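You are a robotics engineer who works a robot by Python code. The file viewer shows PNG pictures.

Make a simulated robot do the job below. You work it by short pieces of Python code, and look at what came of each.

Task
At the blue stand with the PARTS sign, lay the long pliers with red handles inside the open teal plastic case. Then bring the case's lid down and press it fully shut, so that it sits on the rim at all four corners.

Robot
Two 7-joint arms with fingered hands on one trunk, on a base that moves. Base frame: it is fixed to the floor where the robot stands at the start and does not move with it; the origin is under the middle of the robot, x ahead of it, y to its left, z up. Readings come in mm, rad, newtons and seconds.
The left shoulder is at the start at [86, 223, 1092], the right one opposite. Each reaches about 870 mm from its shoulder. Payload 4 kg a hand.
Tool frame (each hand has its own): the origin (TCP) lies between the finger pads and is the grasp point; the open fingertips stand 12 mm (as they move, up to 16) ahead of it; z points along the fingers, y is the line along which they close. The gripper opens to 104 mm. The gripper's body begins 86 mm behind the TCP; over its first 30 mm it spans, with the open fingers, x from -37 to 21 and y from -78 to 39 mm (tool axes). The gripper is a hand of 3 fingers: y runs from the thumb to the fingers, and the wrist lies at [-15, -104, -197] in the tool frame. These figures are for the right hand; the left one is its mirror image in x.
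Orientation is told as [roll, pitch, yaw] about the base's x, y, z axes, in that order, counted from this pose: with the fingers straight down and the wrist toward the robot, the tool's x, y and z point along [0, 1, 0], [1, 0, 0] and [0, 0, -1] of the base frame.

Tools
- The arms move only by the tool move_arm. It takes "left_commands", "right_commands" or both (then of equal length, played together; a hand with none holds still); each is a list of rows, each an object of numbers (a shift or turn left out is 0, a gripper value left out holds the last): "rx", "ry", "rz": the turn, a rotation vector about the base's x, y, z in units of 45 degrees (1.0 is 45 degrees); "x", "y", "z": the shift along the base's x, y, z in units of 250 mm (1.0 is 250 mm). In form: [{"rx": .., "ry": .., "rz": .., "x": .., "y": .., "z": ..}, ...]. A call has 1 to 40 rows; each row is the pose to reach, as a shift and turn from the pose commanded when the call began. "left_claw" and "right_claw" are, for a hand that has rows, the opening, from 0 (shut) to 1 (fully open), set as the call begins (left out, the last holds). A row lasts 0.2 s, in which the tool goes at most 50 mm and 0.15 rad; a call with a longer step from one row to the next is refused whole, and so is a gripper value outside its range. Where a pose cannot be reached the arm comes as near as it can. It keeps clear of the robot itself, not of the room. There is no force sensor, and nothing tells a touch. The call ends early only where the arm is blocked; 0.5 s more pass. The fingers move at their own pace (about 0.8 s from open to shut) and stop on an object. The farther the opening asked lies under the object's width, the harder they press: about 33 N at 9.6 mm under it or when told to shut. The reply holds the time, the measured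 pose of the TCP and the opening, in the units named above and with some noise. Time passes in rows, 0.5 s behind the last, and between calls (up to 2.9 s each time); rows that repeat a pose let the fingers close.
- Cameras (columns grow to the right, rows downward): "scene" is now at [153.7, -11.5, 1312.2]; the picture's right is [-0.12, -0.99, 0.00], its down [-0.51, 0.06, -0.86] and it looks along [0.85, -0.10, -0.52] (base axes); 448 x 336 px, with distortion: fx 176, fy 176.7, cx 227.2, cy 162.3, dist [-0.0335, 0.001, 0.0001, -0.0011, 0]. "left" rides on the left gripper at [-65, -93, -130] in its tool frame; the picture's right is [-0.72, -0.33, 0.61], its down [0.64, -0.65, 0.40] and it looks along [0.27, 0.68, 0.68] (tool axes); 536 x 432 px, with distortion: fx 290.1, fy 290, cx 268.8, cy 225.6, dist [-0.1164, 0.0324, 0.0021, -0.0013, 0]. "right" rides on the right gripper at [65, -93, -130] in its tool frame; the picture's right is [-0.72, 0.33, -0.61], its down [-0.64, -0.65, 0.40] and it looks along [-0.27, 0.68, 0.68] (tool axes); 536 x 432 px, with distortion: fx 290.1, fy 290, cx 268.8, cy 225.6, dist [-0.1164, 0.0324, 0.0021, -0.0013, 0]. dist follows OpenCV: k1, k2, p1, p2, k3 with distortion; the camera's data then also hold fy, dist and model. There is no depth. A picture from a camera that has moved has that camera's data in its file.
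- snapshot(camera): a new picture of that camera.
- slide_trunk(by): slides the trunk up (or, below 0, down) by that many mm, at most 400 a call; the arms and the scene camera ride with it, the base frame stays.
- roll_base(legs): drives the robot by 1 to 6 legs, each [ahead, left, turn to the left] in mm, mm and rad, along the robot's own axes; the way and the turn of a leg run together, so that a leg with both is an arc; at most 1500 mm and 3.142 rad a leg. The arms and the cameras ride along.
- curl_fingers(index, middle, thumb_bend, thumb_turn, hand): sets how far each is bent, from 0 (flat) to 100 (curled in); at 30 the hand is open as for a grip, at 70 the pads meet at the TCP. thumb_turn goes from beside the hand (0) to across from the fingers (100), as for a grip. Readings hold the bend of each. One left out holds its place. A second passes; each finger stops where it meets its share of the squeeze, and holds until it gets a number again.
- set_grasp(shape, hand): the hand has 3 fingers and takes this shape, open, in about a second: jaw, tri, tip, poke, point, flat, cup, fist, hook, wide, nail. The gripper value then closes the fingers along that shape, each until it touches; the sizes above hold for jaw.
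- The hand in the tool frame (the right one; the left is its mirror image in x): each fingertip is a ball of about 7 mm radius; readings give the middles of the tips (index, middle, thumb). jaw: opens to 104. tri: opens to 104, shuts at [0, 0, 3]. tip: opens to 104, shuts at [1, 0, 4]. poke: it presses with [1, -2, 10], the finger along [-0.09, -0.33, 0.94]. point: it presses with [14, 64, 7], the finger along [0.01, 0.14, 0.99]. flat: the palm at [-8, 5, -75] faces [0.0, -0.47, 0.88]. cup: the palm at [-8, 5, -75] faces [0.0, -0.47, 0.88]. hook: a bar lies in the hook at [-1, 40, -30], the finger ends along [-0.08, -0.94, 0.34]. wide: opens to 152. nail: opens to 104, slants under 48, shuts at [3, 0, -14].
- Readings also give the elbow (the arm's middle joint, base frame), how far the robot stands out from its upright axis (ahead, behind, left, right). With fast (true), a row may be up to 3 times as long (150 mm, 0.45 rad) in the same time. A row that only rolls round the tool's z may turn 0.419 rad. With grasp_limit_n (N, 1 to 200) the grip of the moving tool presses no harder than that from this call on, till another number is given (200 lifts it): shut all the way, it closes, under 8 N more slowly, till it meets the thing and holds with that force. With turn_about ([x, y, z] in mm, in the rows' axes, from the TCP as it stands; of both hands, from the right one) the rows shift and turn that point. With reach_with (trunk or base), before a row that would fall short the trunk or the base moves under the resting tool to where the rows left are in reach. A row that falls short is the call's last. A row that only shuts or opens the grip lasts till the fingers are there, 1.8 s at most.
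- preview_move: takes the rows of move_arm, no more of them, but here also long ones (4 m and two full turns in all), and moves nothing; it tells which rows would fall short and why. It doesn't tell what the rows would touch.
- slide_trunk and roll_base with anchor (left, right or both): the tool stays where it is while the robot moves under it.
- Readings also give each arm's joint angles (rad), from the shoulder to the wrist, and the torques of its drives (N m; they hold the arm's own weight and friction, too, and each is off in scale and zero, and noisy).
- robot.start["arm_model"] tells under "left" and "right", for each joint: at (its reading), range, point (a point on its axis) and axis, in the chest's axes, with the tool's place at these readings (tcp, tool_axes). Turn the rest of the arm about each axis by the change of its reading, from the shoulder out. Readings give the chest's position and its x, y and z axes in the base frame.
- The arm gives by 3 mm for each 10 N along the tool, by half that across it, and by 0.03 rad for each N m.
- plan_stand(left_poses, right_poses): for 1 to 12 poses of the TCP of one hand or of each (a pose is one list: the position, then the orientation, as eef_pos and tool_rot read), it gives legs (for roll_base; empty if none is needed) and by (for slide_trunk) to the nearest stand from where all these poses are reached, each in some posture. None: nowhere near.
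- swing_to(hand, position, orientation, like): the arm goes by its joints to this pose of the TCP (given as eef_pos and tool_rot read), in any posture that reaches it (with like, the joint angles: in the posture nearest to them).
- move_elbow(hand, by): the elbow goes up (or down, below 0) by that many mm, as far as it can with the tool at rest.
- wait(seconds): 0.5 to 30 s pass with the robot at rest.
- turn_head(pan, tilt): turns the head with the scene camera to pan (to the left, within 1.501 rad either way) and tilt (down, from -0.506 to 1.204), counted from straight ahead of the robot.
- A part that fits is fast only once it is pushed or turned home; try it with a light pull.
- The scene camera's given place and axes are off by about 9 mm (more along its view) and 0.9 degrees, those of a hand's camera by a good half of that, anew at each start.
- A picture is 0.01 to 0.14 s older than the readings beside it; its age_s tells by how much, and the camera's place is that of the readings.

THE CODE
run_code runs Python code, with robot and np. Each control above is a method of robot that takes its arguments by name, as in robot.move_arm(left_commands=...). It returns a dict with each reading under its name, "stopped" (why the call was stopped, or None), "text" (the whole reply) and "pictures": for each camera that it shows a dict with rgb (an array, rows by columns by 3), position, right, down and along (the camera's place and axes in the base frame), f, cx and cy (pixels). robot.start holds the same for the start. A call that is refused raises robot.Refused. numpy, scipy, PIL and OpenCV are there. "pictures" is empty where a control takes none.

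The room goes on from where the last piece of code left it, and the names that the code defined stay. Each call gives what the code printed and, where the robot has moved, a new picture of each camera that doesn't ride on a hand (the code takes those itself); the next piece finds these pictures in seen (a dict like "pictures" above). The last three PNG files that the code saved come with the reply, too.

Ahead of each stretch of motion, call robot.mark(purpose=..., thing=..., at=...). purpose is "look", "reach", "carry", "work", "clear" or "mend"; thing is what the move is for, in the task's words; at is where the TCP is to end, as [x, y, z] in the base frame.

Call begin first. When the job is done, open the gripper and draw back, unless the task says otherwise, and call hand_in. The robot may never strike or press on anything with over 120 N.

Request:
begin()

```text
The code runs in /workdir/runs/start0.
clock: 0.0
left_eef_pos: [524.0, 276.7, 1071.6]
left_tool_rot: [0.0, 0.001, -0.001]
left_grip_width: 103.4
left_shape: jaw
left_bend: [30.0, 30.0, 30.0, 97.0]
left_fingertips: [[-6.2, 58.5, 3.3], [12.0, 60.0, 3.9], [0.4, -58.6, 1.8]]
left_joint angles: [0.88, 0.995, -0.033, 2.053, 1.075, -2.011, 0.681]
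left_joint torques: [11.93, 5.95, 6.87, 0.9, -0.47, 0.22, 0.09]
left_elbow: [295.4, 453.0, 1023.9]
right_eef_pos: [518.2, -194.2, 1031.1]
right_tool_rot: [-0.001, 0.002, 0.0]
right_grip_width: 103.6
right_shape: jaw
right_bend: [30.0, 30.0, 30.0, 97.0]
right_fingertips: [[5.3, 57.8, 2.7], [-10.9, 58.8, 3.6], [0.2, -59.1, 2.7]]
right_joint angles: [0.932, 0.88, -0.243, 2.164, 0.981, -2.012, 0.895]
right_joint torques: [12.85, 6.2, 5.63, -0.62, -0.4, 0.41, -0.02]
right_elbow: [323.6, -425.4, 1011.5]
trunk travel left (down, up): [-500.0, 440.0]
robot x, y, heading: [0.4, -2.4, 0.004]
stands out: [601.0, 304.0, 539.0, 503.0]
chest position: [2.4, 0.4, 1083.5]
chest axes: [[1.0, 0.0, -0.0026], [0.0, 1.0, -0.0003], [0.0026, 0.0003, 1.0]]
head pan, tilt: [-0.117, 0.541]
at 0 s; pictures: scene
```

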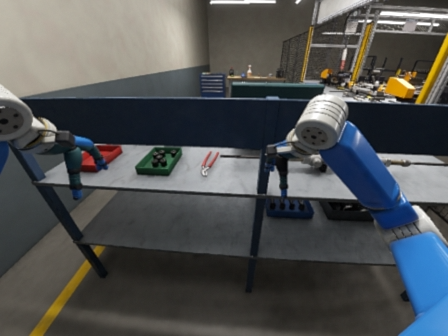

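```python
from PIL import Image
import cv2, json
def save(p,name,scale=2):
    im=Image.fromarray(np.asarray(p['rgb']).astype(np.uint8))
    im=im.resize((int(im.width*scale),int(im.height*scale)),Image.LANCZOS); im.save(name)
print(robot.start.keys())
print(robot.start['arm_model'])
for c in ['scene','left','right']:
    r=robot.snapshot(camera=c)
    p=r['pictures'][c]
    print({k:v for k,v in p.items() if k!='rgb'})
    save(p,c+'.png',3 if c=='scene' else 2)
print(r['text'])
```

```text
dict_keys(['stopped', 'text', 'clock', 'left_eef_pos', 'left_tool_rot', 'left_grip_width', 'left_shape', 'left_bend', 'left_fingertips', 'left_joint angles', 'left_joint torques', 'left_elbow', 'right_eef_pos', 'right_tool_rot', 'right_grip_width', 'right_shape', 'right_bend', 'right_fingertips', 'right_joint angles', 'right_joint torques', 'right_elbow', 'trunk travel left (down, up)', 'robot x, y, heading', 'stands out', 'chest position', 'chest axes', 'head pan, tilt', 'pictures', 'arm_model'])
{'left': {'at': [0.88034, 0.99519, -0.03281, 2.05233, 1.07477, -2.01027, 0.6812], 'range': [[-1.15192, 2.96706], [-0.40143, 2.56563], [-2.56563, 2.56563], [0.03491, 2.51327], [-2.86234, 2.86234], [-2.00713, 2.00713], [-3.00197, 3.00197]], 'point': [[67.2, 154.7, 1.1], [83.1, 222.5, 8.3], [140.1, 295.1, -18.2], [292.4, 457.1, -58.6], [348.1, 415.4, 22.3], [413.9, 291.4, 188.5], [447.2, 291.4, 144.7]], 'axis': [[0.0008, -0.9553, -0.2958], [0.635, -0.228, 0.7381], [-0.5928, -0.7565, 0.2763], [0.4743, -0.6051, -0.6394], [-0.3024, 0.5701, -0.7639], [-0.5013, -0.7767, -0.3812], [-0.6049, -0.0004, 0.7963]], 'slides': [False, False, False, False, False, False, False], 'tcp': [519.2, 276.3, -8.3], 'tool_axes': [[-0.0002, 1.0, 0.0003], [1.0, 0.0002, 0.0039], [0.0039, 0.0003, -1.0]]}, 'right': {'at':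 [0.93166, 0.88052, -0.2433, 2.16403, 0.98122, -2.01219, 0.89623], 'range': [[-1.15192, 2.96706], [-0.40143, 2.56563], [-2.56563, 2.56563], [0.03491, 2.51327], [-2.86234, 2.86234], [-2.00713, 2.00713], [-3.00197, 3.00197]], 'point': [[67.2, -155.3, 1.0], [83.8, -222.8, 9.0], [148.3, -287.3, -21.0], [319.3, -425.7, -72.8], [367.1, -363.3, -0.5], [408.6, -209.6, 147.8], [441.9, -209.6, 104.0]], 'axis': [[-0.0008, -0.9554, 0.2953], [-0.5945, -0.237, -0.7684], [0.672, -0.6713, -0.3129], [-0.2854, -0.6245, 0.727], [0.1909, 0.7063, 0.6817], [0.622, -0.6243, 0.4726], [0.6051, 0.0001, -0.7962]], 'slides': [False, False, False, False, False, False, False], 'tcp': [513.8, -194.5, -49.0], 'tool_axes': [[-0.0004, 1.0, -0.0001], [1.0, 0.0004, 0.0041], [0.0041, -0.0001, -1.0]]}}
{'position': array([ 153.7,  -11.5, 1312.2]), 'right': array([-1.171e-01, -9.931e-01,  6.000e-04]), 'down': array([-0.5141,  0.0601, -0.8556]), 'along': array([ 0.8497, -0.1005, -0.5176]), 'f': 176.0, 'cx': 227.2, 'cy': 162.3, 'fy': 176.7, 'dist': array([-0.0335,  0.001 ,  0.0001, -0.0011,  0.    ]), 'model': 'radial', 'age_s': 0.039}
{'position': array([ 430.6,  212.4, 1201.3]), 'right': array([-0.3247, -0.7196, -0.6139]), 'down': array([-0.6547,  0.6394, -0.4032]), 'along': array([ 0.6826,  0.2709, -0.6787]), 'f': 290.1, 'cx': 268.8, 'cy': 225.6, 'fy': 290.0, 'dist': array([-0.1164,  0.0324,  0.0021, -0.0013,  0.    ]), 'model': 'radial', 'age_s': 0.026}
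{'position': array([ 426.1, -129.3, 1161. ]), 'right': array([ 0.3266, -0.7187,  0.6139]), 'down': array([-0.6532, -0.641 , -0.403 ]), 'along': array([ 0.6831, -0.2694, -0.6788]), 'f': 290.1, 'cx': 268.8, 'cy': 225.6, 'fy': 290.0, 'dist': array([-0.1164,  0.0324,  0.0021, -0.0013,  0.    ]), 'model': 'radial', 'age_s': 0.033}
taken
at 0 s; pictures: scene.png, left.png, right.png
```

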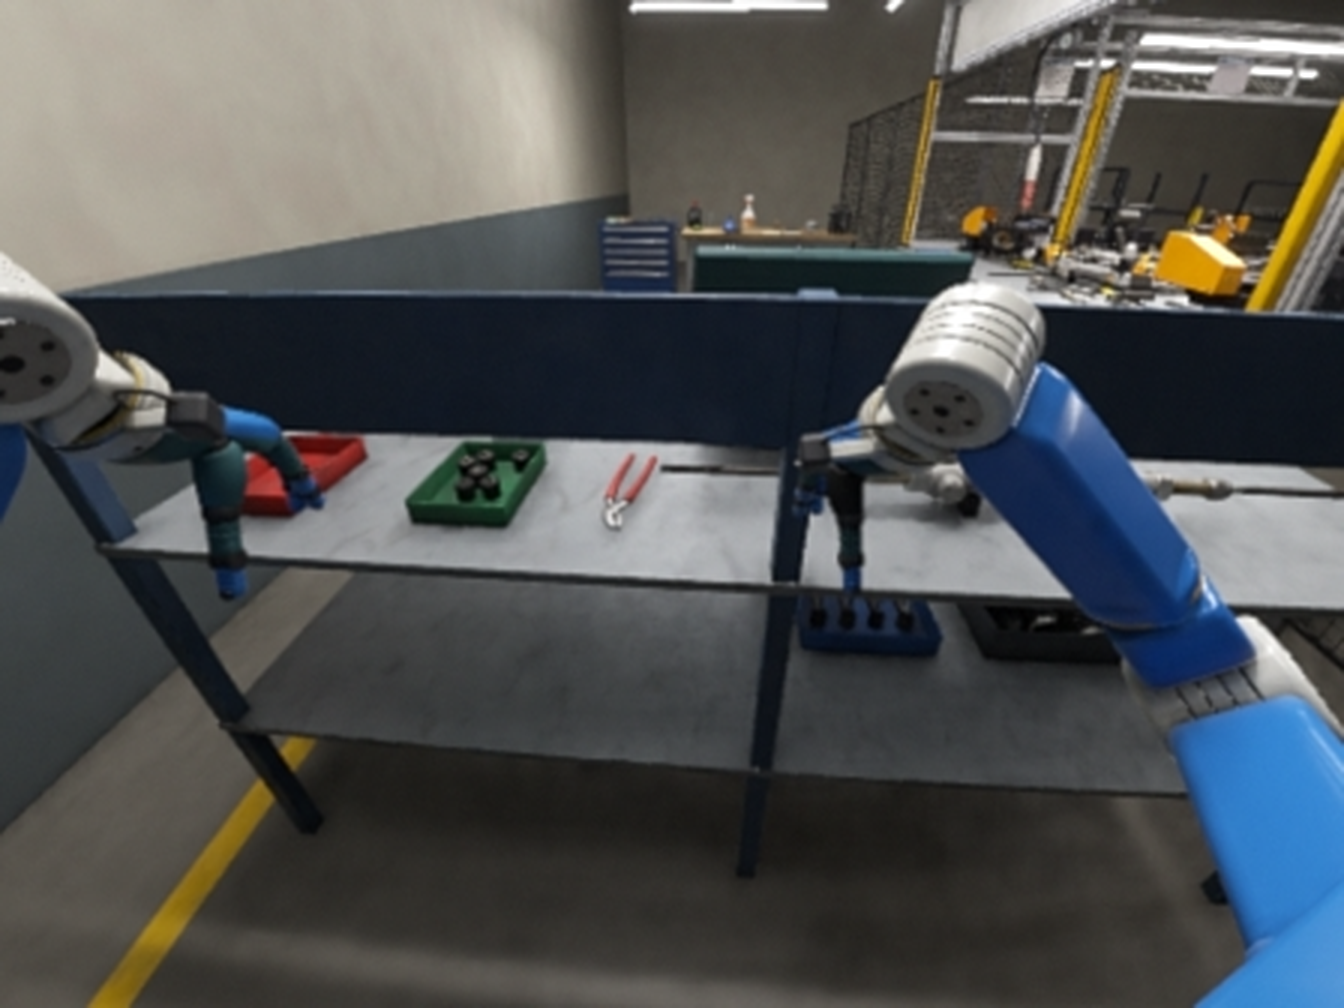

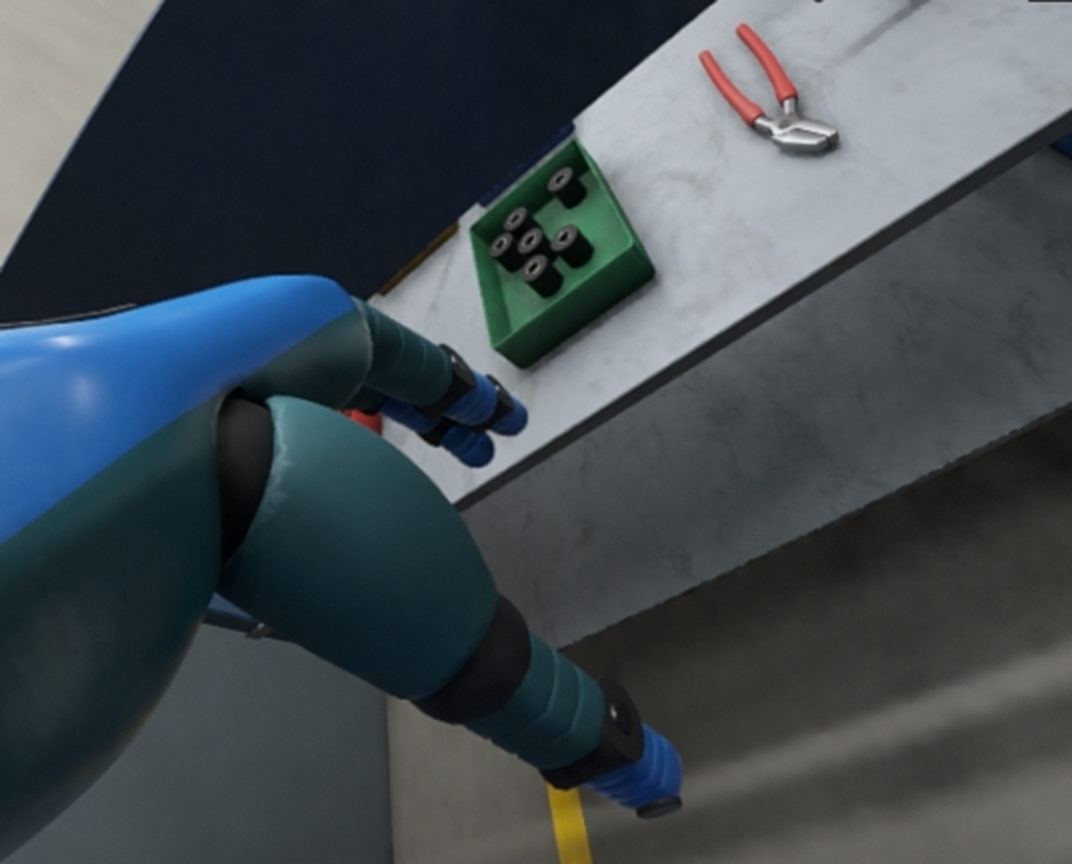

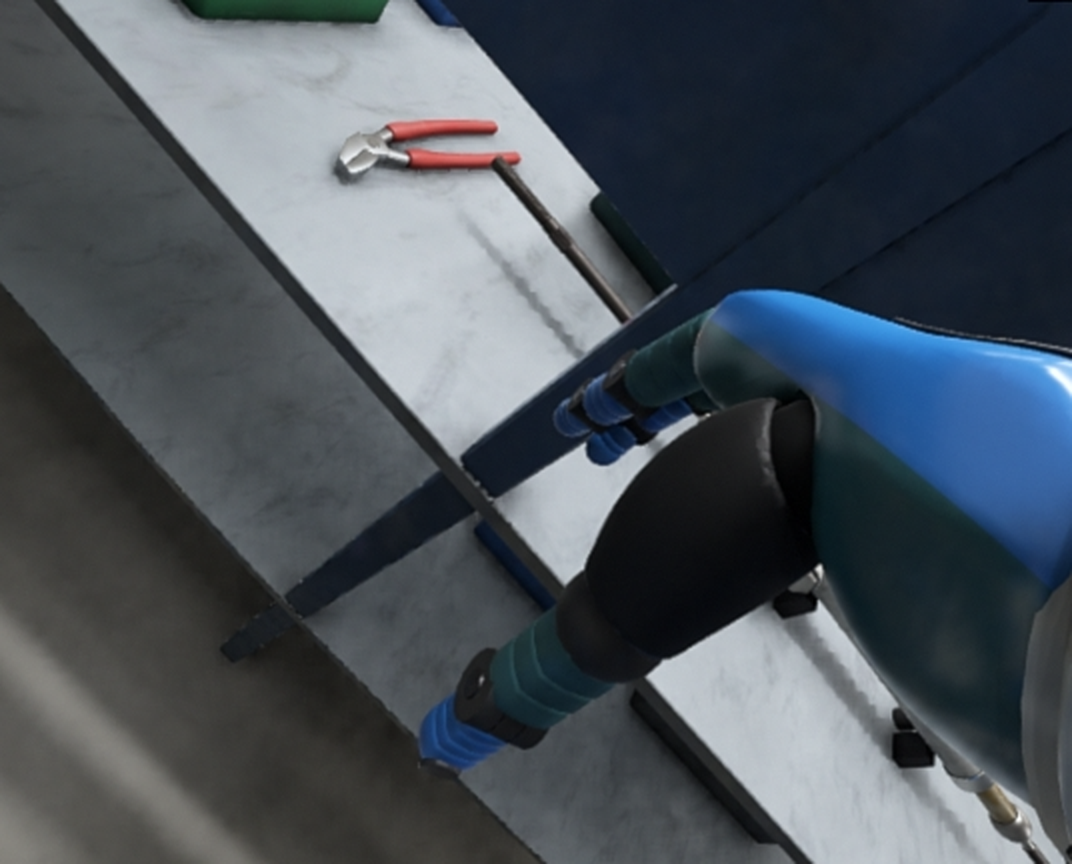

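```python
robot.mark(purpose="look", thing="blue stand with the PARTS sign", at=[518,-194,1031])
views={}
r=robot.turn_head(pan=-1.2,tilt=0.3); print(r['text']); views['r']=r['pictures'].get('scene') or robot.snapshot(camera='scene')['pictures']['scene']
save(views['r'],'r.png',3)
```

```text
clock: 1.7
left_eef_pos: [524.2, 276.5, 1071.7]
left_tool_rot: [0.0, 0.001, -0.001]
left_grip_width: 103.4
left_shape: jaw
left_bend: [30.0, 30.0, 30.0, 97.0]
left_fingertips: [[-6.2, 58.5, 3.3], [12.0, 60.0, 3.9], [0.4, -58.6, 1.8]]
left_joint angles: [0.881, 0.995, -0.033, 2.051, 1.075, -2.011, 0.681]
left_joint torques: [11.92, 5.86, 6.79, 1.18, -0.42, 0.21, 0.09]
left_elbow: [295.4, 453.0, 1023.9]
right_eef_pos: [518.4, -194.4, 1031.3]
right_tool_rot: [-0.003, 0.002, 0.0]
right_grip_width: 103.6
right_shape: jaw
right_bend: [30.0, 30.0, 30.0, 97.0]
right_fingertips: [[5.3, 57.8, 2.7], [-10.9, 58.8, 3.6], [0.2, -59.1, 2.7]]
right_joint angles: [0.932, 0.881, -0.243, 2.162, 0.983, -2.012, 0.895]
right_joint torques: [12.61, 6.54, 5.81, -0.3, -0.36, 0.49, -0.02]
right_elbow: [323.6, -425.4, 1011.5]
trunk travel left (down, up): [-500.0, 440.0]
robot x, y, heading: [0.4, -2.4, 0.004]
stands out: [601.0, 304.0, 539.0, 503.0]
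chest position: [2.3, 0.4, 1083.5]
chest axes: [[1.0, 0.0, -0.0025], [0.0, 1.0, -0.0002], [0.0025, 0.0002, 1.0]]
head pan, tilt: [-1.203, 0.302]
at 2 s; pictures: scene, r.png
```

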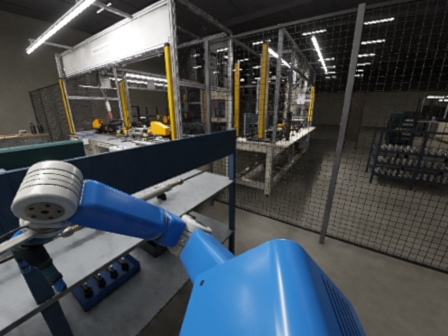

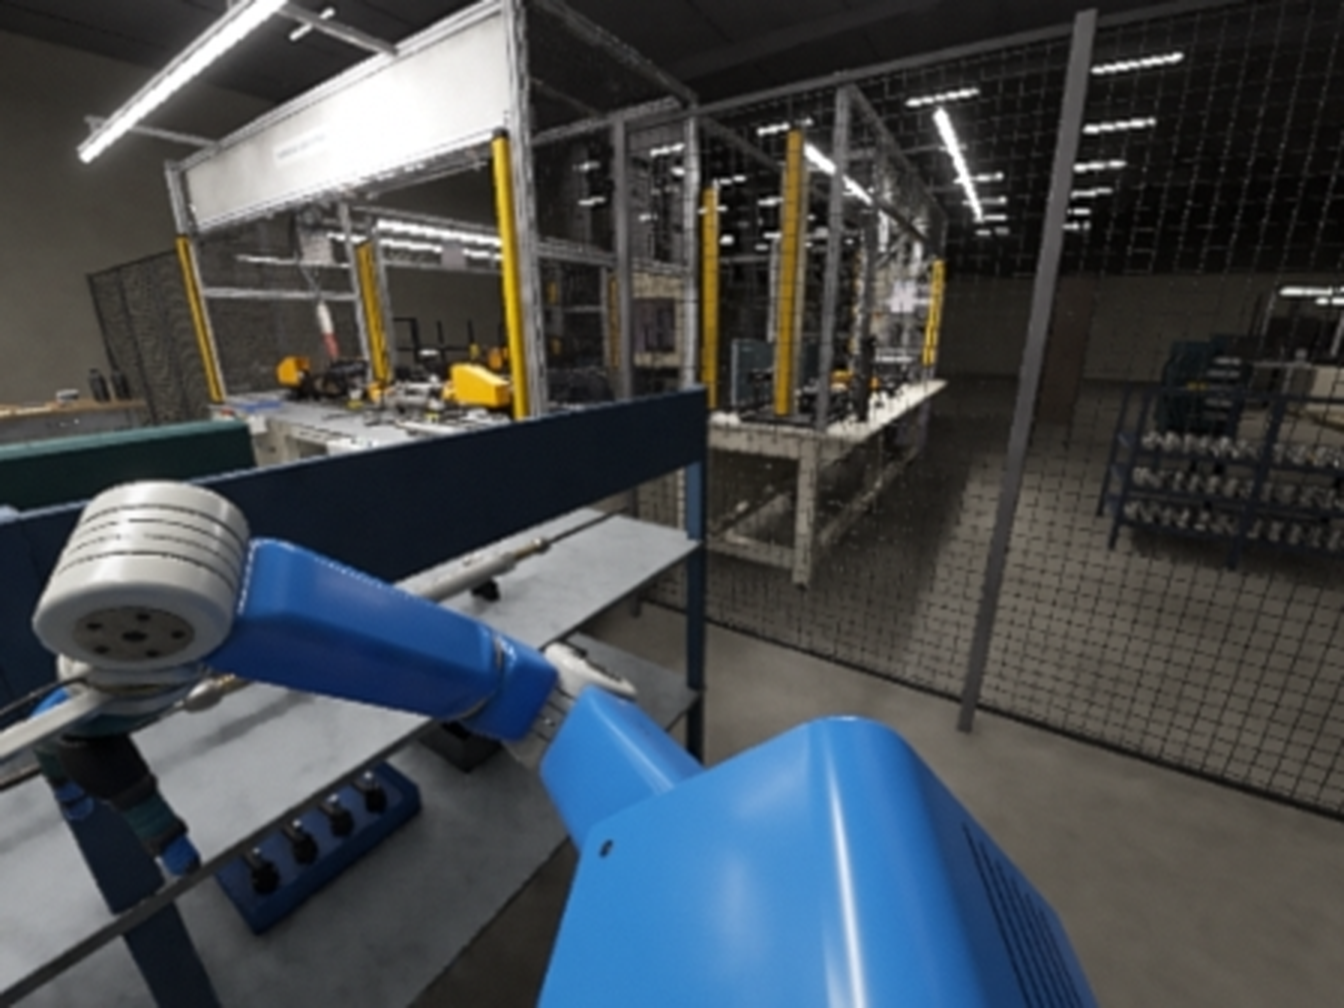

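```python
r=robot.turn_head(pan=1.3,tilt=0.3); views['l']=r['pictures'].get('scene')
save(views['l'],'l.png',3)
```

```text
Traceback (most recent call last):
  File "code3", line 3, in <module>
    save(views['l'],'l.png',3)
    ~~~~^^^^^^^^^^^^^^^^^^^^^^
  File "code1", line 5, in save
    im=Image.fromarray(np.asarray(p['rgb']).astype(np.uint8))
                                  ~^^^^^^^
TypeError: 'NoneType' object is not subscriptable
at 4 s; pictures: scene
```

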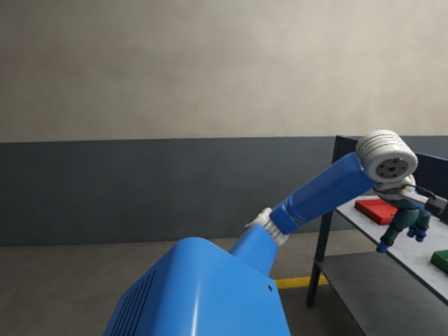

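```python
views['l']=seen['scene']
views['0']=robot.start['pictures']['scene']
def ray(p,u,v):
    K=np.array([[p['f'],0,p['cx']],[0,p.get('fy',p['f']),p['cy']],[0,0,1.]])
    d=np.array(p.get('dist',[0,0,0,0,0]),float)
    x,y=cv2.undistortPointsIter(np.array([[[u,v]]],float),K,d,None,None,(cv2.TERM_CRITERIA_COUNT|cv2.TERM_CRITERIA_EPS,50,1e-9))[0,0]
    D=np.array(p['along'])+x*np.array(p['right'])+y*np.array(p['down'])
    return np.array(p['position'],float),D/np.linalg.norm(D)
def proj(p,X):
    X=np.atleast_2d(np.array(X,float))-np.array(p['position'])
    c=np.stack([X@p['right'],X@p['down'],X@p['along']],1)
    K=np.array([[p['f'],0,p['cx']],[0,p.get('fy',p['f']),p['cy']],[0,0,1.]])
    return cv2.projectPoints(c,np.zeros(3),np.zeros(3),K,np.array(p['dist'],float))[0][:,0]
def onz(p,u,v,z):
    o,d=ray(p,u,v); return o+d*(z-o[2])/d[2]
def onplane(p,u,v,ax,val):
    o,d=ray(p,u,v); return o+d*(val-o[ax])/d[ax]
def tri(*obs):
    A=np.zeros((3,3));b=np.zeros(3);R=[]
    for p,u,v in obs:
        o,d=ray(p,u,v);M=np.eye(3)-np.outer(d,d);A+=M;b+=M@o;R.append((o,M))
    X=np.linalg.solve(A,b)
    return X.round(1),[round(float(np.linalg.norm(M@(X-o))),1) for o,M in R]
np.set_printoptions(suppress=True,precision=3)
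L0=robot.snapshot(camera='left')['pictures']['left'];R0=robot.snapshot(camera='right')['pictures']['right']
S0=views['0']
print('plier handle tips',tri((S0,632/3,456/3),(L0,705/2,55/2),(R0,495/2,127/2)), tri((S0,654/3,459/3),(L0,743/2,28/2),(R0,519/2,158/2)))
print('plier nose',tri((S0,614/3,527/3),(L0,833/2,143/2),(R0,340/2,172/2)))
print('leg foot',onz(S0,745/3,877/3,0),onz(S0,312/3,832/3,0), onz(R0,230/2,657/2,0))
print('post top', onplane(S0,818/3,291/3,0,720))
print('teal', ray(S0,695/3,250/3),ray(S0,972/3,254/3),ray(views['r'],245/3,423/3))
print('left/right',onz(views['l'],310,305,0), onz(views['l'],100,243,0),onz(views['l'],250,238,0), onz(views['r'],965/3,730/3,0),onz(views['r'],1340/3,815/3,0),onz(views['r'],640/3,600/3,0))
print('far cab', onplane(S0,640/3,222/3,2,1000))
im=Image.fromarray(S0['rgb']).crop((180,50,360,130)).resize((1440,640),Image.BICUBIC);im.save('c.png')
```

```text
plier handle tips (array([1043.8,  -29.4,  861. ]), [16.1, 7.7, 8.8]) (array([1026.1,  -70.2,  862.7]), [17.4, 7.6, 10.2])
plier nose (array([808.4,   6.4, 859.6]), [10.0, 4.8, 5.4])
leg foot [ 662.561 -212.541    0.   ] [861.604 775.844   0.   ] [ 684.874 -238.156    0.   ]
post top [ 720.    -225.328 1200.782]
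teal (array([ 153.7,  -11.5, 1312.2]), array([ 0.983, -0.14 , -0.121])) (array([ 153.7,  -11.5, 1312.2]), array([ 0.824, -0.556, -0.109])) (array([  91.5,  -98.2, 1337.2]), array([ 0.871, -0.472, -0.139]))
left/right [884.721 776.862   0.   ] [-809.74  1880.398    0.   ] [ 735.86 1540.02    0.  ] [ -301.77  -1824.319     0.   ] [-1325.698 -1807.566     0.   ] [ 1138.983 -2236.259     0.   ]
far cab [4195.481 -200.049 1000.   ]
at 4 s; pictures: c.png
```

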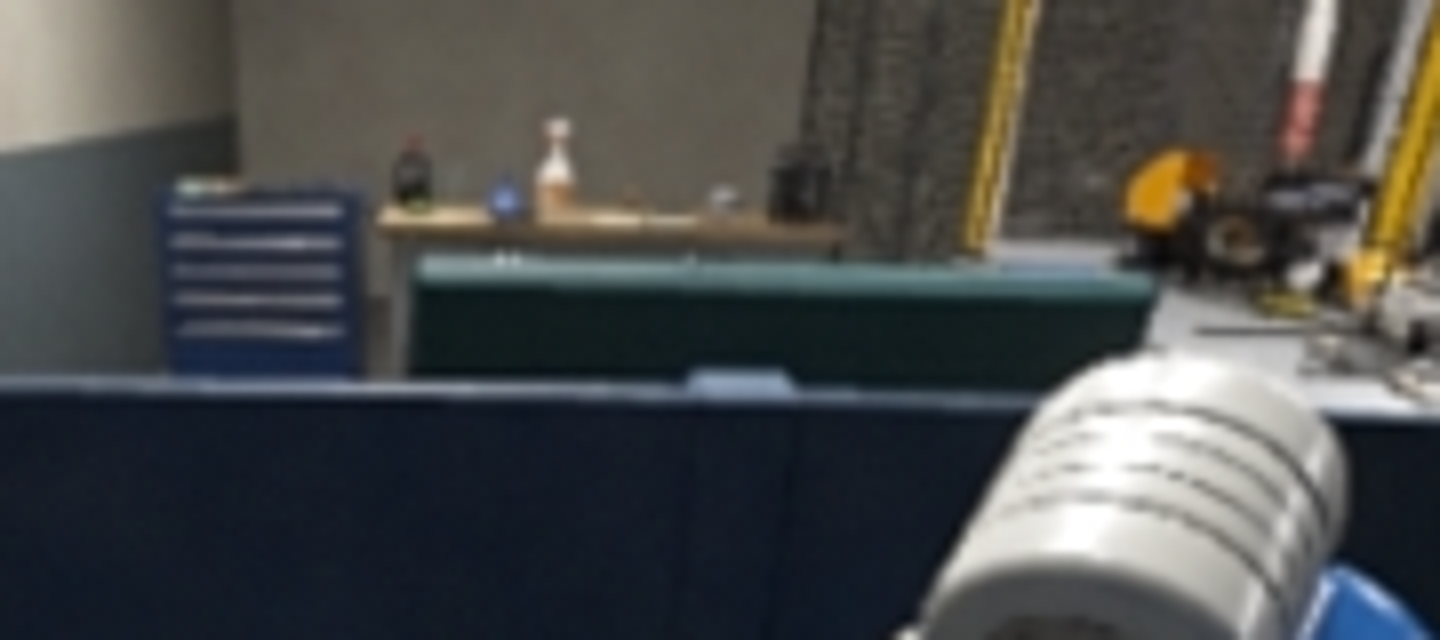

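```python
Rv=views['r'];Lv=views['l']
for z in (840,850):
    print(z,'right near corner',onz(Rv,700/3,541/3,z),'far corner',onz(Rv,612/3,514/3,z),'scene far',onz(S0,1300/3,465/3,z))
    print(' left near corner',onz(S0,100/3,547/3,z),'mid',onz(S0,785/3,586/3,z),'left edge',onz(S0,190/3,487/3,z), onz(Lv,336,207,z))
for pt in [(640,600),(700,622),(850,668),(1000,712),(1340,815),(800,585),(920,470)]:
    print(pt,onz(Rv,pt[0]/3,pt[1]/3,0))
for pt in [(0,246),(100,243),(250,238),(330,233),(345,231)]:
    print(pt,onz(Lv,*pt,0))
for pt in [(0,835),(215,635),(270,585),(95,1000),(300,750)]:
    print(pt,onz(S0,pt[0]/3,pt[1]/3,0))
print(tri((S0,972/3,254/3),(Rv,247/3,423/3)))
im=Image.fromarray(Rv['rgb']).crop((150,110,330,260)).resize((1260,1050),Image.BICUBIC);im=im.point(lambda v:255*(v/255)**0.7);im.save('c.png')
save(Lv,'l.png',3)
```

```text
840 right near corner [  468.141 -1198.248   840.   ] far corner [  751.127 -1285.217   840.   ] scene far [  870.055 -1322.808   840.   ]
 left near corner [857.734 785.195 840.   ] mid [ 662.419 -209.574  840.   ] left edge [1029.896  762.472  840.   ] [851.296 722.184 840.   ]
850 right near corner [  460.566 -1176.124   850.   ] far corner [  737.86  -1261.343   850.   ] scene far [  854.884 -1295.038   850.   ]
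 left near corner [842.824 768.323 850.   ] mid [ 651.646 -205.38   850.   ] left edge [1011.34   746.082  850.   ] [835.825 709.717 850.   ]
(640, 600) [ 1138.983 -2236.259     0.   ]
(700, 622) [  789.097 -2152.833     0.   ]
(850, 668) [  103.059 -2044.613     0.   ]
(1000, 712) [ -433.4   -1967.454     0.   ]
(1340, 815) [-1325.698 -1807.566     0.   ]
(800, 585) [  409.77  -2690.482     0.   ]
(920, 470) [ -299.905 -5440.251     0.   ]
(0, 246) [-1833.255  2076.214     0.   ]
(100, 243) [-809.74  1880.398    0.   ]
(250, 238) [ 735.86 1540.02    0.  ]
(330, 233) [1631.885 1355.281    0.   ]
(345, 231) [1825.094 1330.85     0.   ]
(0, 835) [ 910.958 1530.969    0.   ]
(215, 635) [1542.321 1393.981    0.   ]
(270, 585) [1786.622 1340.401    0.   ]
(95, 1000) [ 573.092 1058.479    0.   ]
(300, 750) [1082.499  903.872    0.   ]
(array([1055.5, -622. , 1187.9]), [5.0, 5.0])
at 4 s; pictures: c.png, l.png
```

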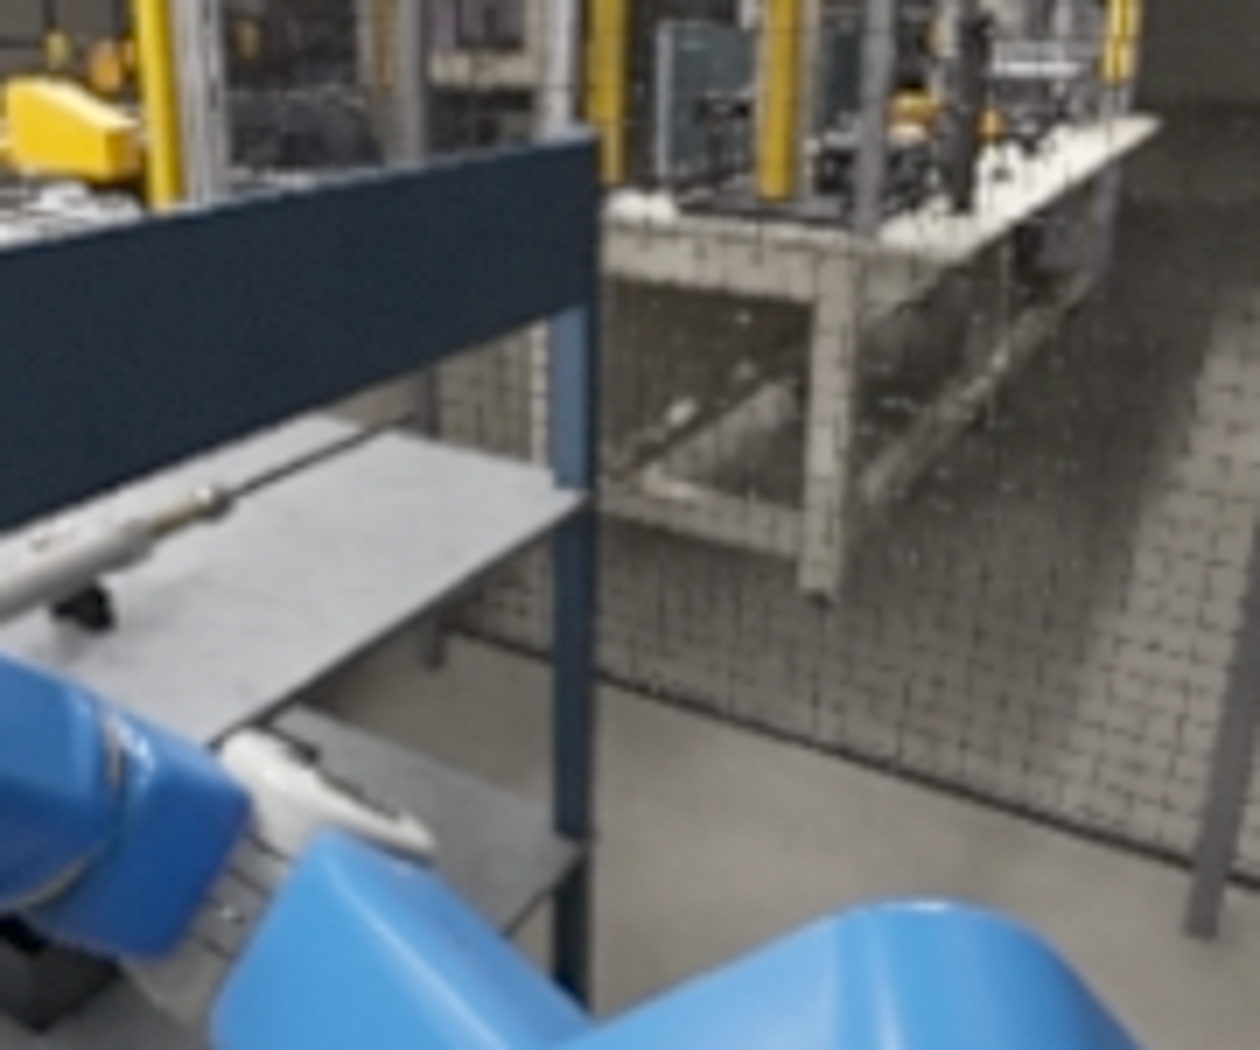

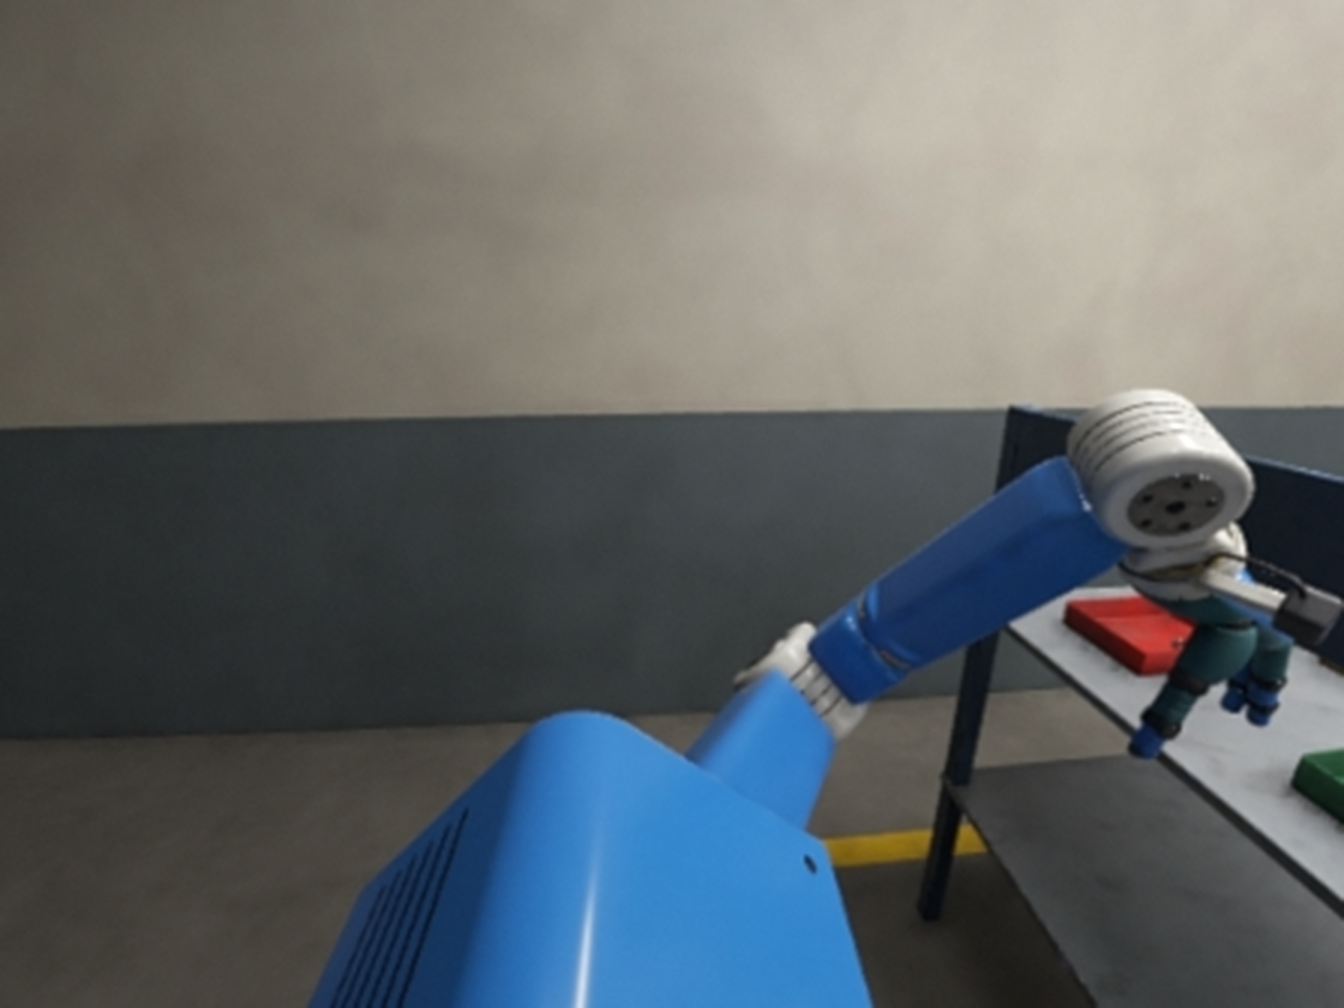

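```python
TH=np.radians(-11.1)
U=np.array([np.cos(TH),np.sin(TH),0]);V=np.array([-np.sin(TH),np.cos(TH),0]);Z=np.array([0,0,1.])
def uv(X): X=np.array(X,float); return np.array([X@U,X@V,X[2]]).round(0)
def W(u,v,z): return u*U+v*V+z*Z
def rect(p,z,u0,u1,v0,v1,s=1.0,grid=100,gam=0.8):
    us=np.arange(u1,u0,-s);vs=np.arange(v1,v0,-s)
    UU,VV=np.meshgrid(us,vs,indexing='ij')
    X=UU[...,None]*U+VV[...,None]*V+z*Z
    Xf=X.reshape(-1,3); c=(Xf-p['position'])
    zc=c@p['along']; x=(c@p['right'])/zc; y=(c@p['down'])/zc
    k=p['dist'];r2=x*x+y*y;f=1+k[0]*r2+k[1]*r2*r2+k[4]*r2**3
    xd=x*f+2*k[2]*x*y+k[3]*(r2+2*x*x);yd=y*f+k[2]*(r2+2*y*y)+2*k[3]*x*y
    mx=(xd*p['f']+p['cx']);my=(yd*p['fy']+p['cy'])
    bad=(zc<=0)|(r2>4);mx[bad]=-9;my[bad]=-9
    im=cv2.remap(np.ascontiguousarray(p['rgb']),mx.reshape(UU.shape).astype(np.float32),my.reshape(UU.shape).astype(np.float32),cv2.INTER_CUBIC)
    im=(255*(im/255.)**gam).astype(np.uint8)
    if grid:
        for u in range(int(np.ceil(u0/grid))*grid,int(u1),grid):
            yy=int((u1-u)/s);cv2.line(im,(0,yy),(12,yy),(255,255,0),1);cv2.putText(im,str(u),(14,yy+4),0,0.4,(255,255,0),1)
            for v in range(int(np.ceil(v0/grid))*grid,int(v1),grid):
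                cv2.circle(im,(int((v1-v)/s),yy),1,(255,0,255),-1)
        for v in range(int(np.ceil(v0/grid))*grid,int(v1),grid):
            xx=int((v1-v)/s);cv2.line(im,(xx,0),(xx,12),(255,255,0),1);cv2.putText(im,str(v),(xx-12,24),0,0.4,(255,255,0),1)
    return im
Image.fromarray(np.vstack([rect(R0,848,650,1350,-500,700),rect(L0,848,650,1350,-500,700)])).save('a.png')
print('board low edge',uv(onplane(S0,600/3,437/3,0,715)))
for nm,a,b in [('near yellow',(S0,1262/3,305/3),(Rv,519/3,405/3)),('far yellow top',(S0,934/3,82/3),(Rv,182/3,240/3)),('orange box',(S0,1175/3,232/3),(Rv,458/3,366/3))]:
    X,e=tri(a,b);print(nm,uv(X),e, ray(*a)[1]@U,ray(*a)[1]@V,ray(*a)[1][2])
print('fence post2',uv(onz(Rv,150+433/7,110+665/7,0)),'post1',uv(onz(Rv,150+1200/7,110+938/7,0)))
```

```text
board low edge [ 698.  155. 1044.]
near yellow [ 1596. -1357.  1051.] [4.1, 4.1] 0.7173198148345031 -0.6840978840075147 -0.13214525470948585
far yellow top [ 6048. -1782.  2017.] [4.8, 4.8] 0.9502192719877034 -0.2898346893866585 0.11436427751399557
orange box [ 2866. -2017.  1103.] [9.3, 9.3] 0.7991793801932688 -0.5981734495898485 -0.05916791765546375
fence post2 [ 1481. -1848.     0.] post1 [   56. -1836.     0.]
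at 4 s; pictures: a.png
```

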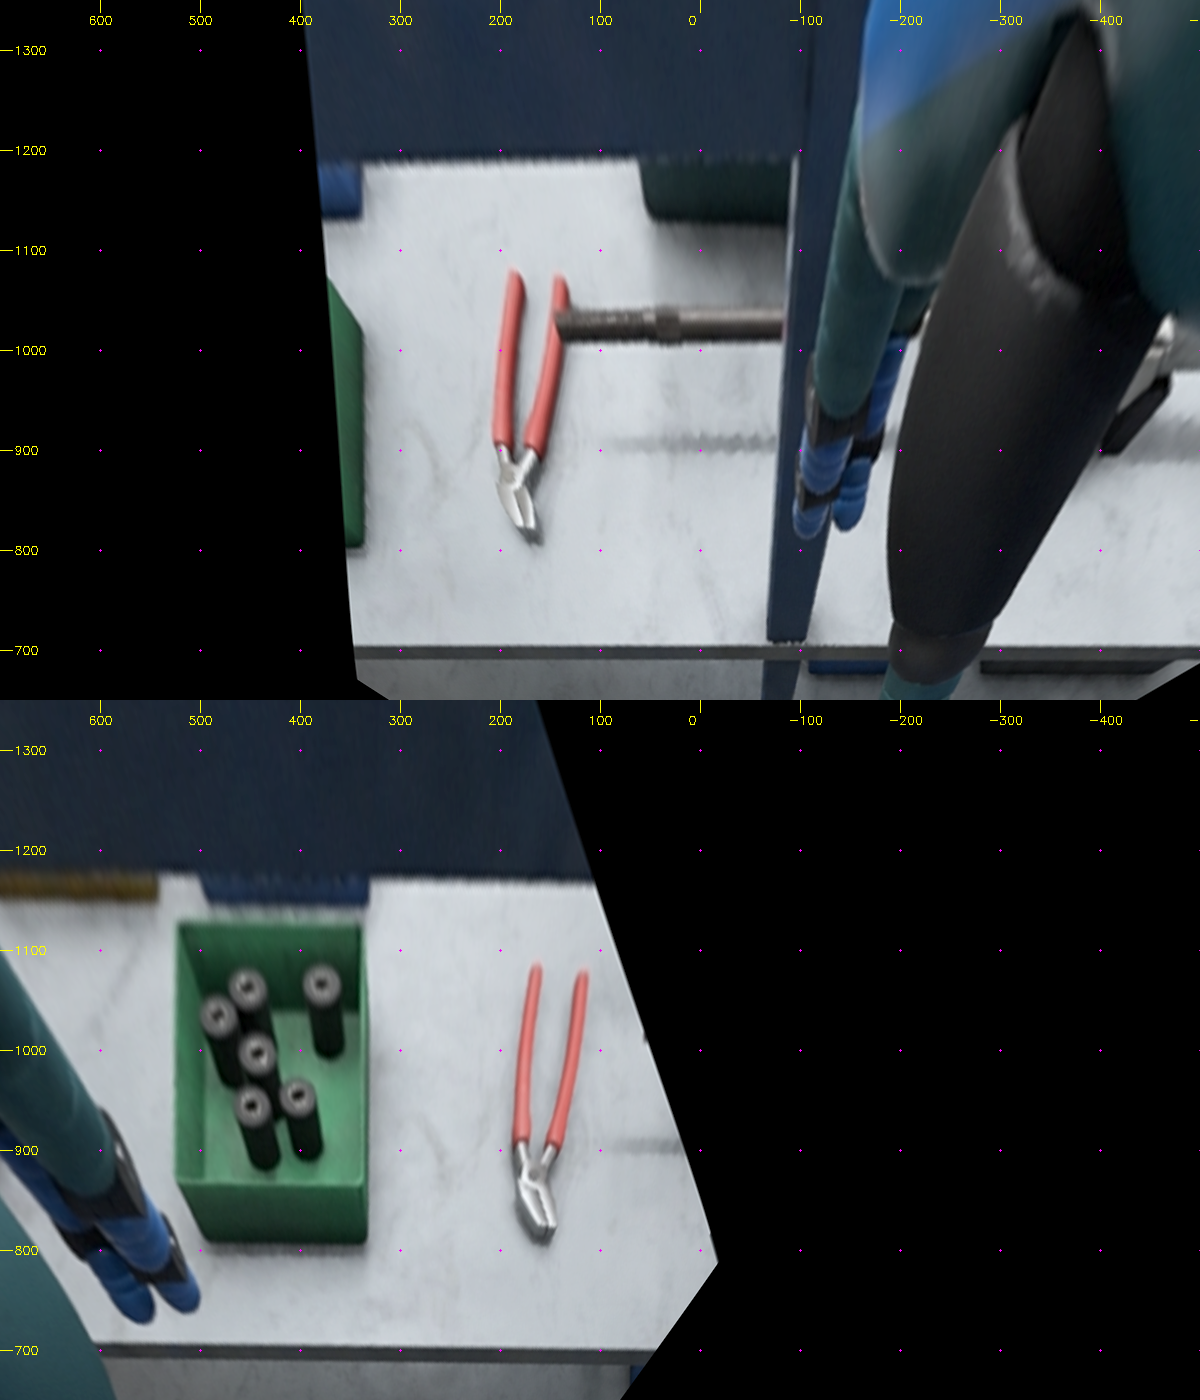

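```python
from scipy.spatial.transform import Rotation as Rot
from scipy.optimize import least_squares
AM=robot.start['arm_model']
R_NOM=np.array([[0,1,0],[1,0,0],[0,0,-1.]]).T
def rpy2R(r): return Rot.from_euler('xyz',r).as_matrix()@R_NOM
def R2rpy(R): return Rot.from_matrix(R@R_NOM.T).as_euler('xyz')
def fk(hand,q):
    m=AM[hand];R=np.eye(3);t=np.zeros(3);pts=[]
    for i in range(7):
        p=np.array(m['point'][i]);a=np.array(m['axis'][i]);a=a/np.linalg.norm(a)
        pts.append(R@p+t)
        Ri=Rot.from_rotvec(a*(q[i]-m['at'][i])).as_matrix()
        t=R@(p-Ri@p)+t;R=R@Ri
    return R@np.array(m['tcp'])+t,R@np.array(m['tool_axes']).T,np.array(pts)
def ik(hand,p,R,q0,elb=None,we=0.05,wq=1.0):
    rg=np.array(AM[hand]['range']);lo=rg[:,0]+0.02;hi=rg[:,1]-0.02
    q0=np.clip(q0,lo+1e-3,hi-1e-3)
    def f(q):
        a,b,pts=fk(hand,q)
        e=[a-p,200*Rot.from_matrix(b@R.T).as_rotvec(),wq*(q-q0)]
        if elb is not None: e.append(we*(pts[3]-elb))
        return np.concatenate(e)
    s=least_squares(f,q0,bounds=(lo,hi));a,b,pts=fk(hand,s.x)
    return s.x,np.linalg.norm(a-p),np.linalg.norm(Rot.from_matrix(b@R.T).as_rotvec()),pts
q0=np.array(AM['left']['at'])
for p,r in [([480,170,-100],[0,-0.5,0]),([500,160,-120],[0,-0.7,0]),([480,150,-150],[0,-0.4,0]),([450,150,-60],[0,-0.7,0]),([500,150,-100],[0,-0.5,-0.3]),([480,150,-200],[0,-0.3,0])]:
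    q,e,er,pts=ik('left',np.array(p,float),rpy2R(r),q0,elb=np.array([180,200,-290]))
    print(p,r,q.round(2),round(e,1),round(er,3),'elbow',pts[3].round(),'wrist',pts[5].round())
# lower shelf
P=onplane(S0,220/3,725/3,0,860);print(uv(P))
zl=P[2]
print(uv(onz(S0,350/3,575/3,zl)),uv(onz(Lv,1130/3,757/3,zl)),uv(onz(L0,465/2,510/2,zl)),uv(onz(Rv,150+290/7,110+705/7,zl)))
```

```text
[480, 170, -100] [0, -0.5, 0] [ 0.49 -0.09 -0.02  2.49 -0.22 -1.9  -0.02] 25.1 0.095 elbow [ 243.  180. -268.] wrist [330. 175.  41.]
[500, 160, -120] [0, -0.7, 0] [ 0.12 -0.35 -0.12  2.49 -0.31 -1.27 -0.19] 26.3 0.042 elbow [ 131.  111. -293.] wrist [319. 160. -37.]
[480, 150, -150] [0, -0.4, 0] [ 0.29 -0.18 -0.12  2.49 -0.31 -1.77 -0.04] 13.1 0.044 elbow [ 184.  156. -292.] wrist [325. 158.  -3.]
[450, 150, -60] [0, -0.7, 0] [ 0.5  -0.38 -0.22  2.49 -0.71 -1.75 -0.17] 50.8 0.217 elbow [ 221.   86. -248.] wrist [303. 108.  62.]
[500, 150, -100] [0, -0.5, -0.3] [ 0.43  0.01  0.12  2.49  0.27 -1.79 -0.07] 5.9 0.021 elbow [ 232.  220. -278.] wrist [335. 221.  26.]
[480, 150, -200] [0, -0.3, 0] [ 0.16 -0.02 -0.19  2.49 -0.18 -1.72  0.13] 0.1 0.001 elbow [ 150.  211. -310.] wrist [322. 165. -42.]
[690. 949. 411.]
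[1130.  960.  411.] [1145.  954.  411.] [1072.  960.  411.] [ 1160. -1119.   411.]
at 4 s; pictures: none, as the robot has not moved
```

```python
CH=np.array([2.4,0.4,1083.5])
pT=np.array([505,140,925.]);rT=[0,-0.45,-0.2]
q,e,er,pts=ik('left',pT-CH,rpy2R(rT),q0,elb=np.array([170,215,-300]),we=0.2)
print(q.round(2),e,er,pts.round())
qtuck=q.copy()
robot.mark(purpose="reach", thing="front of the blue stand with the PARTS sign (arms in for the way round)", at=pT.tolist())
r=robot.swing_to(hand='left',position=pT.tolist(),orientation=rT,like=q.tolist())
def show(r,keys=('eef_pos','tool_rot','grip_width','joint angles','elbow','stands out','heading','chest position','trunk travel','clock','head')):
    print('stopped:',r['stopped'])
    for k,v in r.items():
        if any(s in k for s in keys): print(' ',k,np.array(v).tolist() if not isinstance(v,str) else v)
show(r)
def snap(c): return robot.snapshot(camera=c)['pictures'][c]
L1=snap('left');save(L1,'left.png',2.4)
```

```text
[ 0.23 -0.01 -0.07  2.49  0.06 -1.61 -0.02] 0.06980169685448466 0.00039798817631957873 [[  67.  155.    1.]
 [  72.  225.    2.]
 [  93.  223.  -92.]
 [ 170.  215. -304.]
 [ 239.  205. -224.]
 [ 329.  190.  -26.]
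 [ 377.  180.  -51.]]
stopped: None
  clock 6.0
  left_eef_pos [505.7, 141.0, 923.0]
  left_tool_rot [-0.002, -0.448, -0.195]
  left_grip_width 103.9
  left_joint angles [0.487, 0.965, -0.494, 2.515, 0.347, -1.395, 0.977]
  left_elbow [221.2, 466.1, 931.1]
  right_eef_pos [518.3, -194.5, 1031.3]
  right_tool_rot [-0.001, 0.002, 0.0]
  right_grip_width 103.6
  right_joint angles [0.935, 0.88, -0.243, 2.161, 0.983, -2.014, 0.895]
  right_elbow [323.6, -425.4, 1011.5]
  trunk travel left (down, up) [-500.0, 440.0]
  robot x, y, heading [0.4, -2.4, 0.004]
  stands out [595.0, 304.0, 543.0, 503.0]
  chest position [3.3, 0.3, 1083.7]
  head pan, tilt [1.299, 0.3]
at 6 s; pictures: scene, left.png
```

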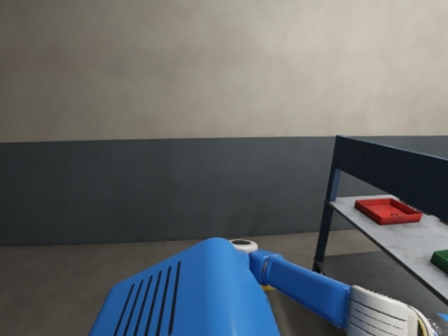

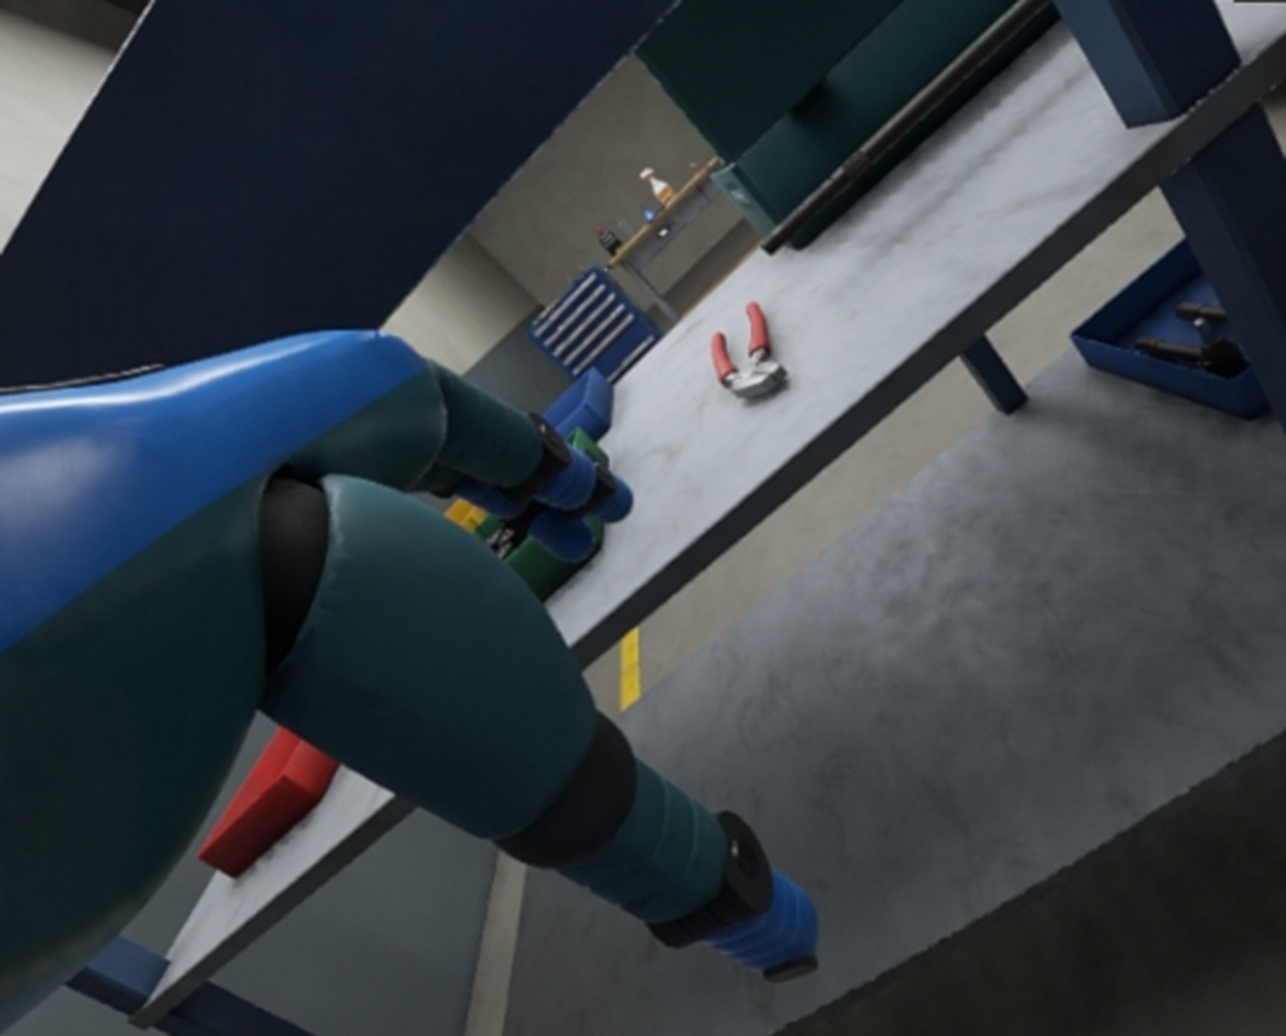

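```python
k=2.4
for pt in [(760,250),(680,322),(615,388)]: print('far edge',uv(onz(L1,pt[0]/k,pt[1]/k,848)))
for pt in [(150,1000),(570,645),(1000,288),(1280,50)]: print('near edge',uv(onz(L1,pt[0]/k,pt[1]/k,848)))
for pt in [(1005,413),(1027,398),(625,712),(800,575)]: print('low far edge',uv(onz(L1,pt[0]/k,pt[1]/k,411)))
def onu(p,a,b,u):
    o,d=ray(p,a,b); return o+d*(u-o@U)/(d@U)
for pt in [(797,247),(730,163),(635,50),(810,100)]: print('case',uv(onu(L1,pt[0]/k,pt[1]/k,1130)))
for pt in [(712,178),(765,235)]: print('case front',uv(onu(L1,pt[0]/k,pt[1]/k,1420)))
print('rod end',uv(tri((L1,764/k,248/k),(R0,497/2,160/2))[0]))
print('tip1',uv(tri((L1,717/k,334/k),(R0,495/2,127/2),(L0,705/2,53/2))[0]))
print('tip2',uv(tri((L1,752/k,303/k),(R0,519/2,158/2),(L0,741/2,26/2))[0]))
im=Image.fromarray(L1['rgb']).crop((240,0,460,190)).resize((1320,1140),Image.BICUBIC).point(lambda v:255*(v/255)**0.6);im.save('c.png')
```

```text
far edge [1393.   40.  848.]
far edge [1429.  195.  848.]
far edge [1406.  336.  848.]
near edge [727. 971. 848.]
near edge [711. 367. 848.]
near edge [691.  44. 848.]
near edge [ 686. -122.  848.]
low far edge [1347.  -85.  411.]
low far edge [1339. -123.  411.]
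low far edge [1378.  745.  411.]
low far edge [1366.  329.  411.]
case [1130.   40.  860.]
case [1130.   37.  974.]
case [1130.   35. 1119.]
case [1130.  -65.  963.]
case front [1420.   22.  967.]
case front [1420.   17.  855.]
rod end [894.  98. 918.]
tip1 [1037.  168.  867.]
tip2 [1033.  125.  867.]
at 6 s; pictures: c.png
```

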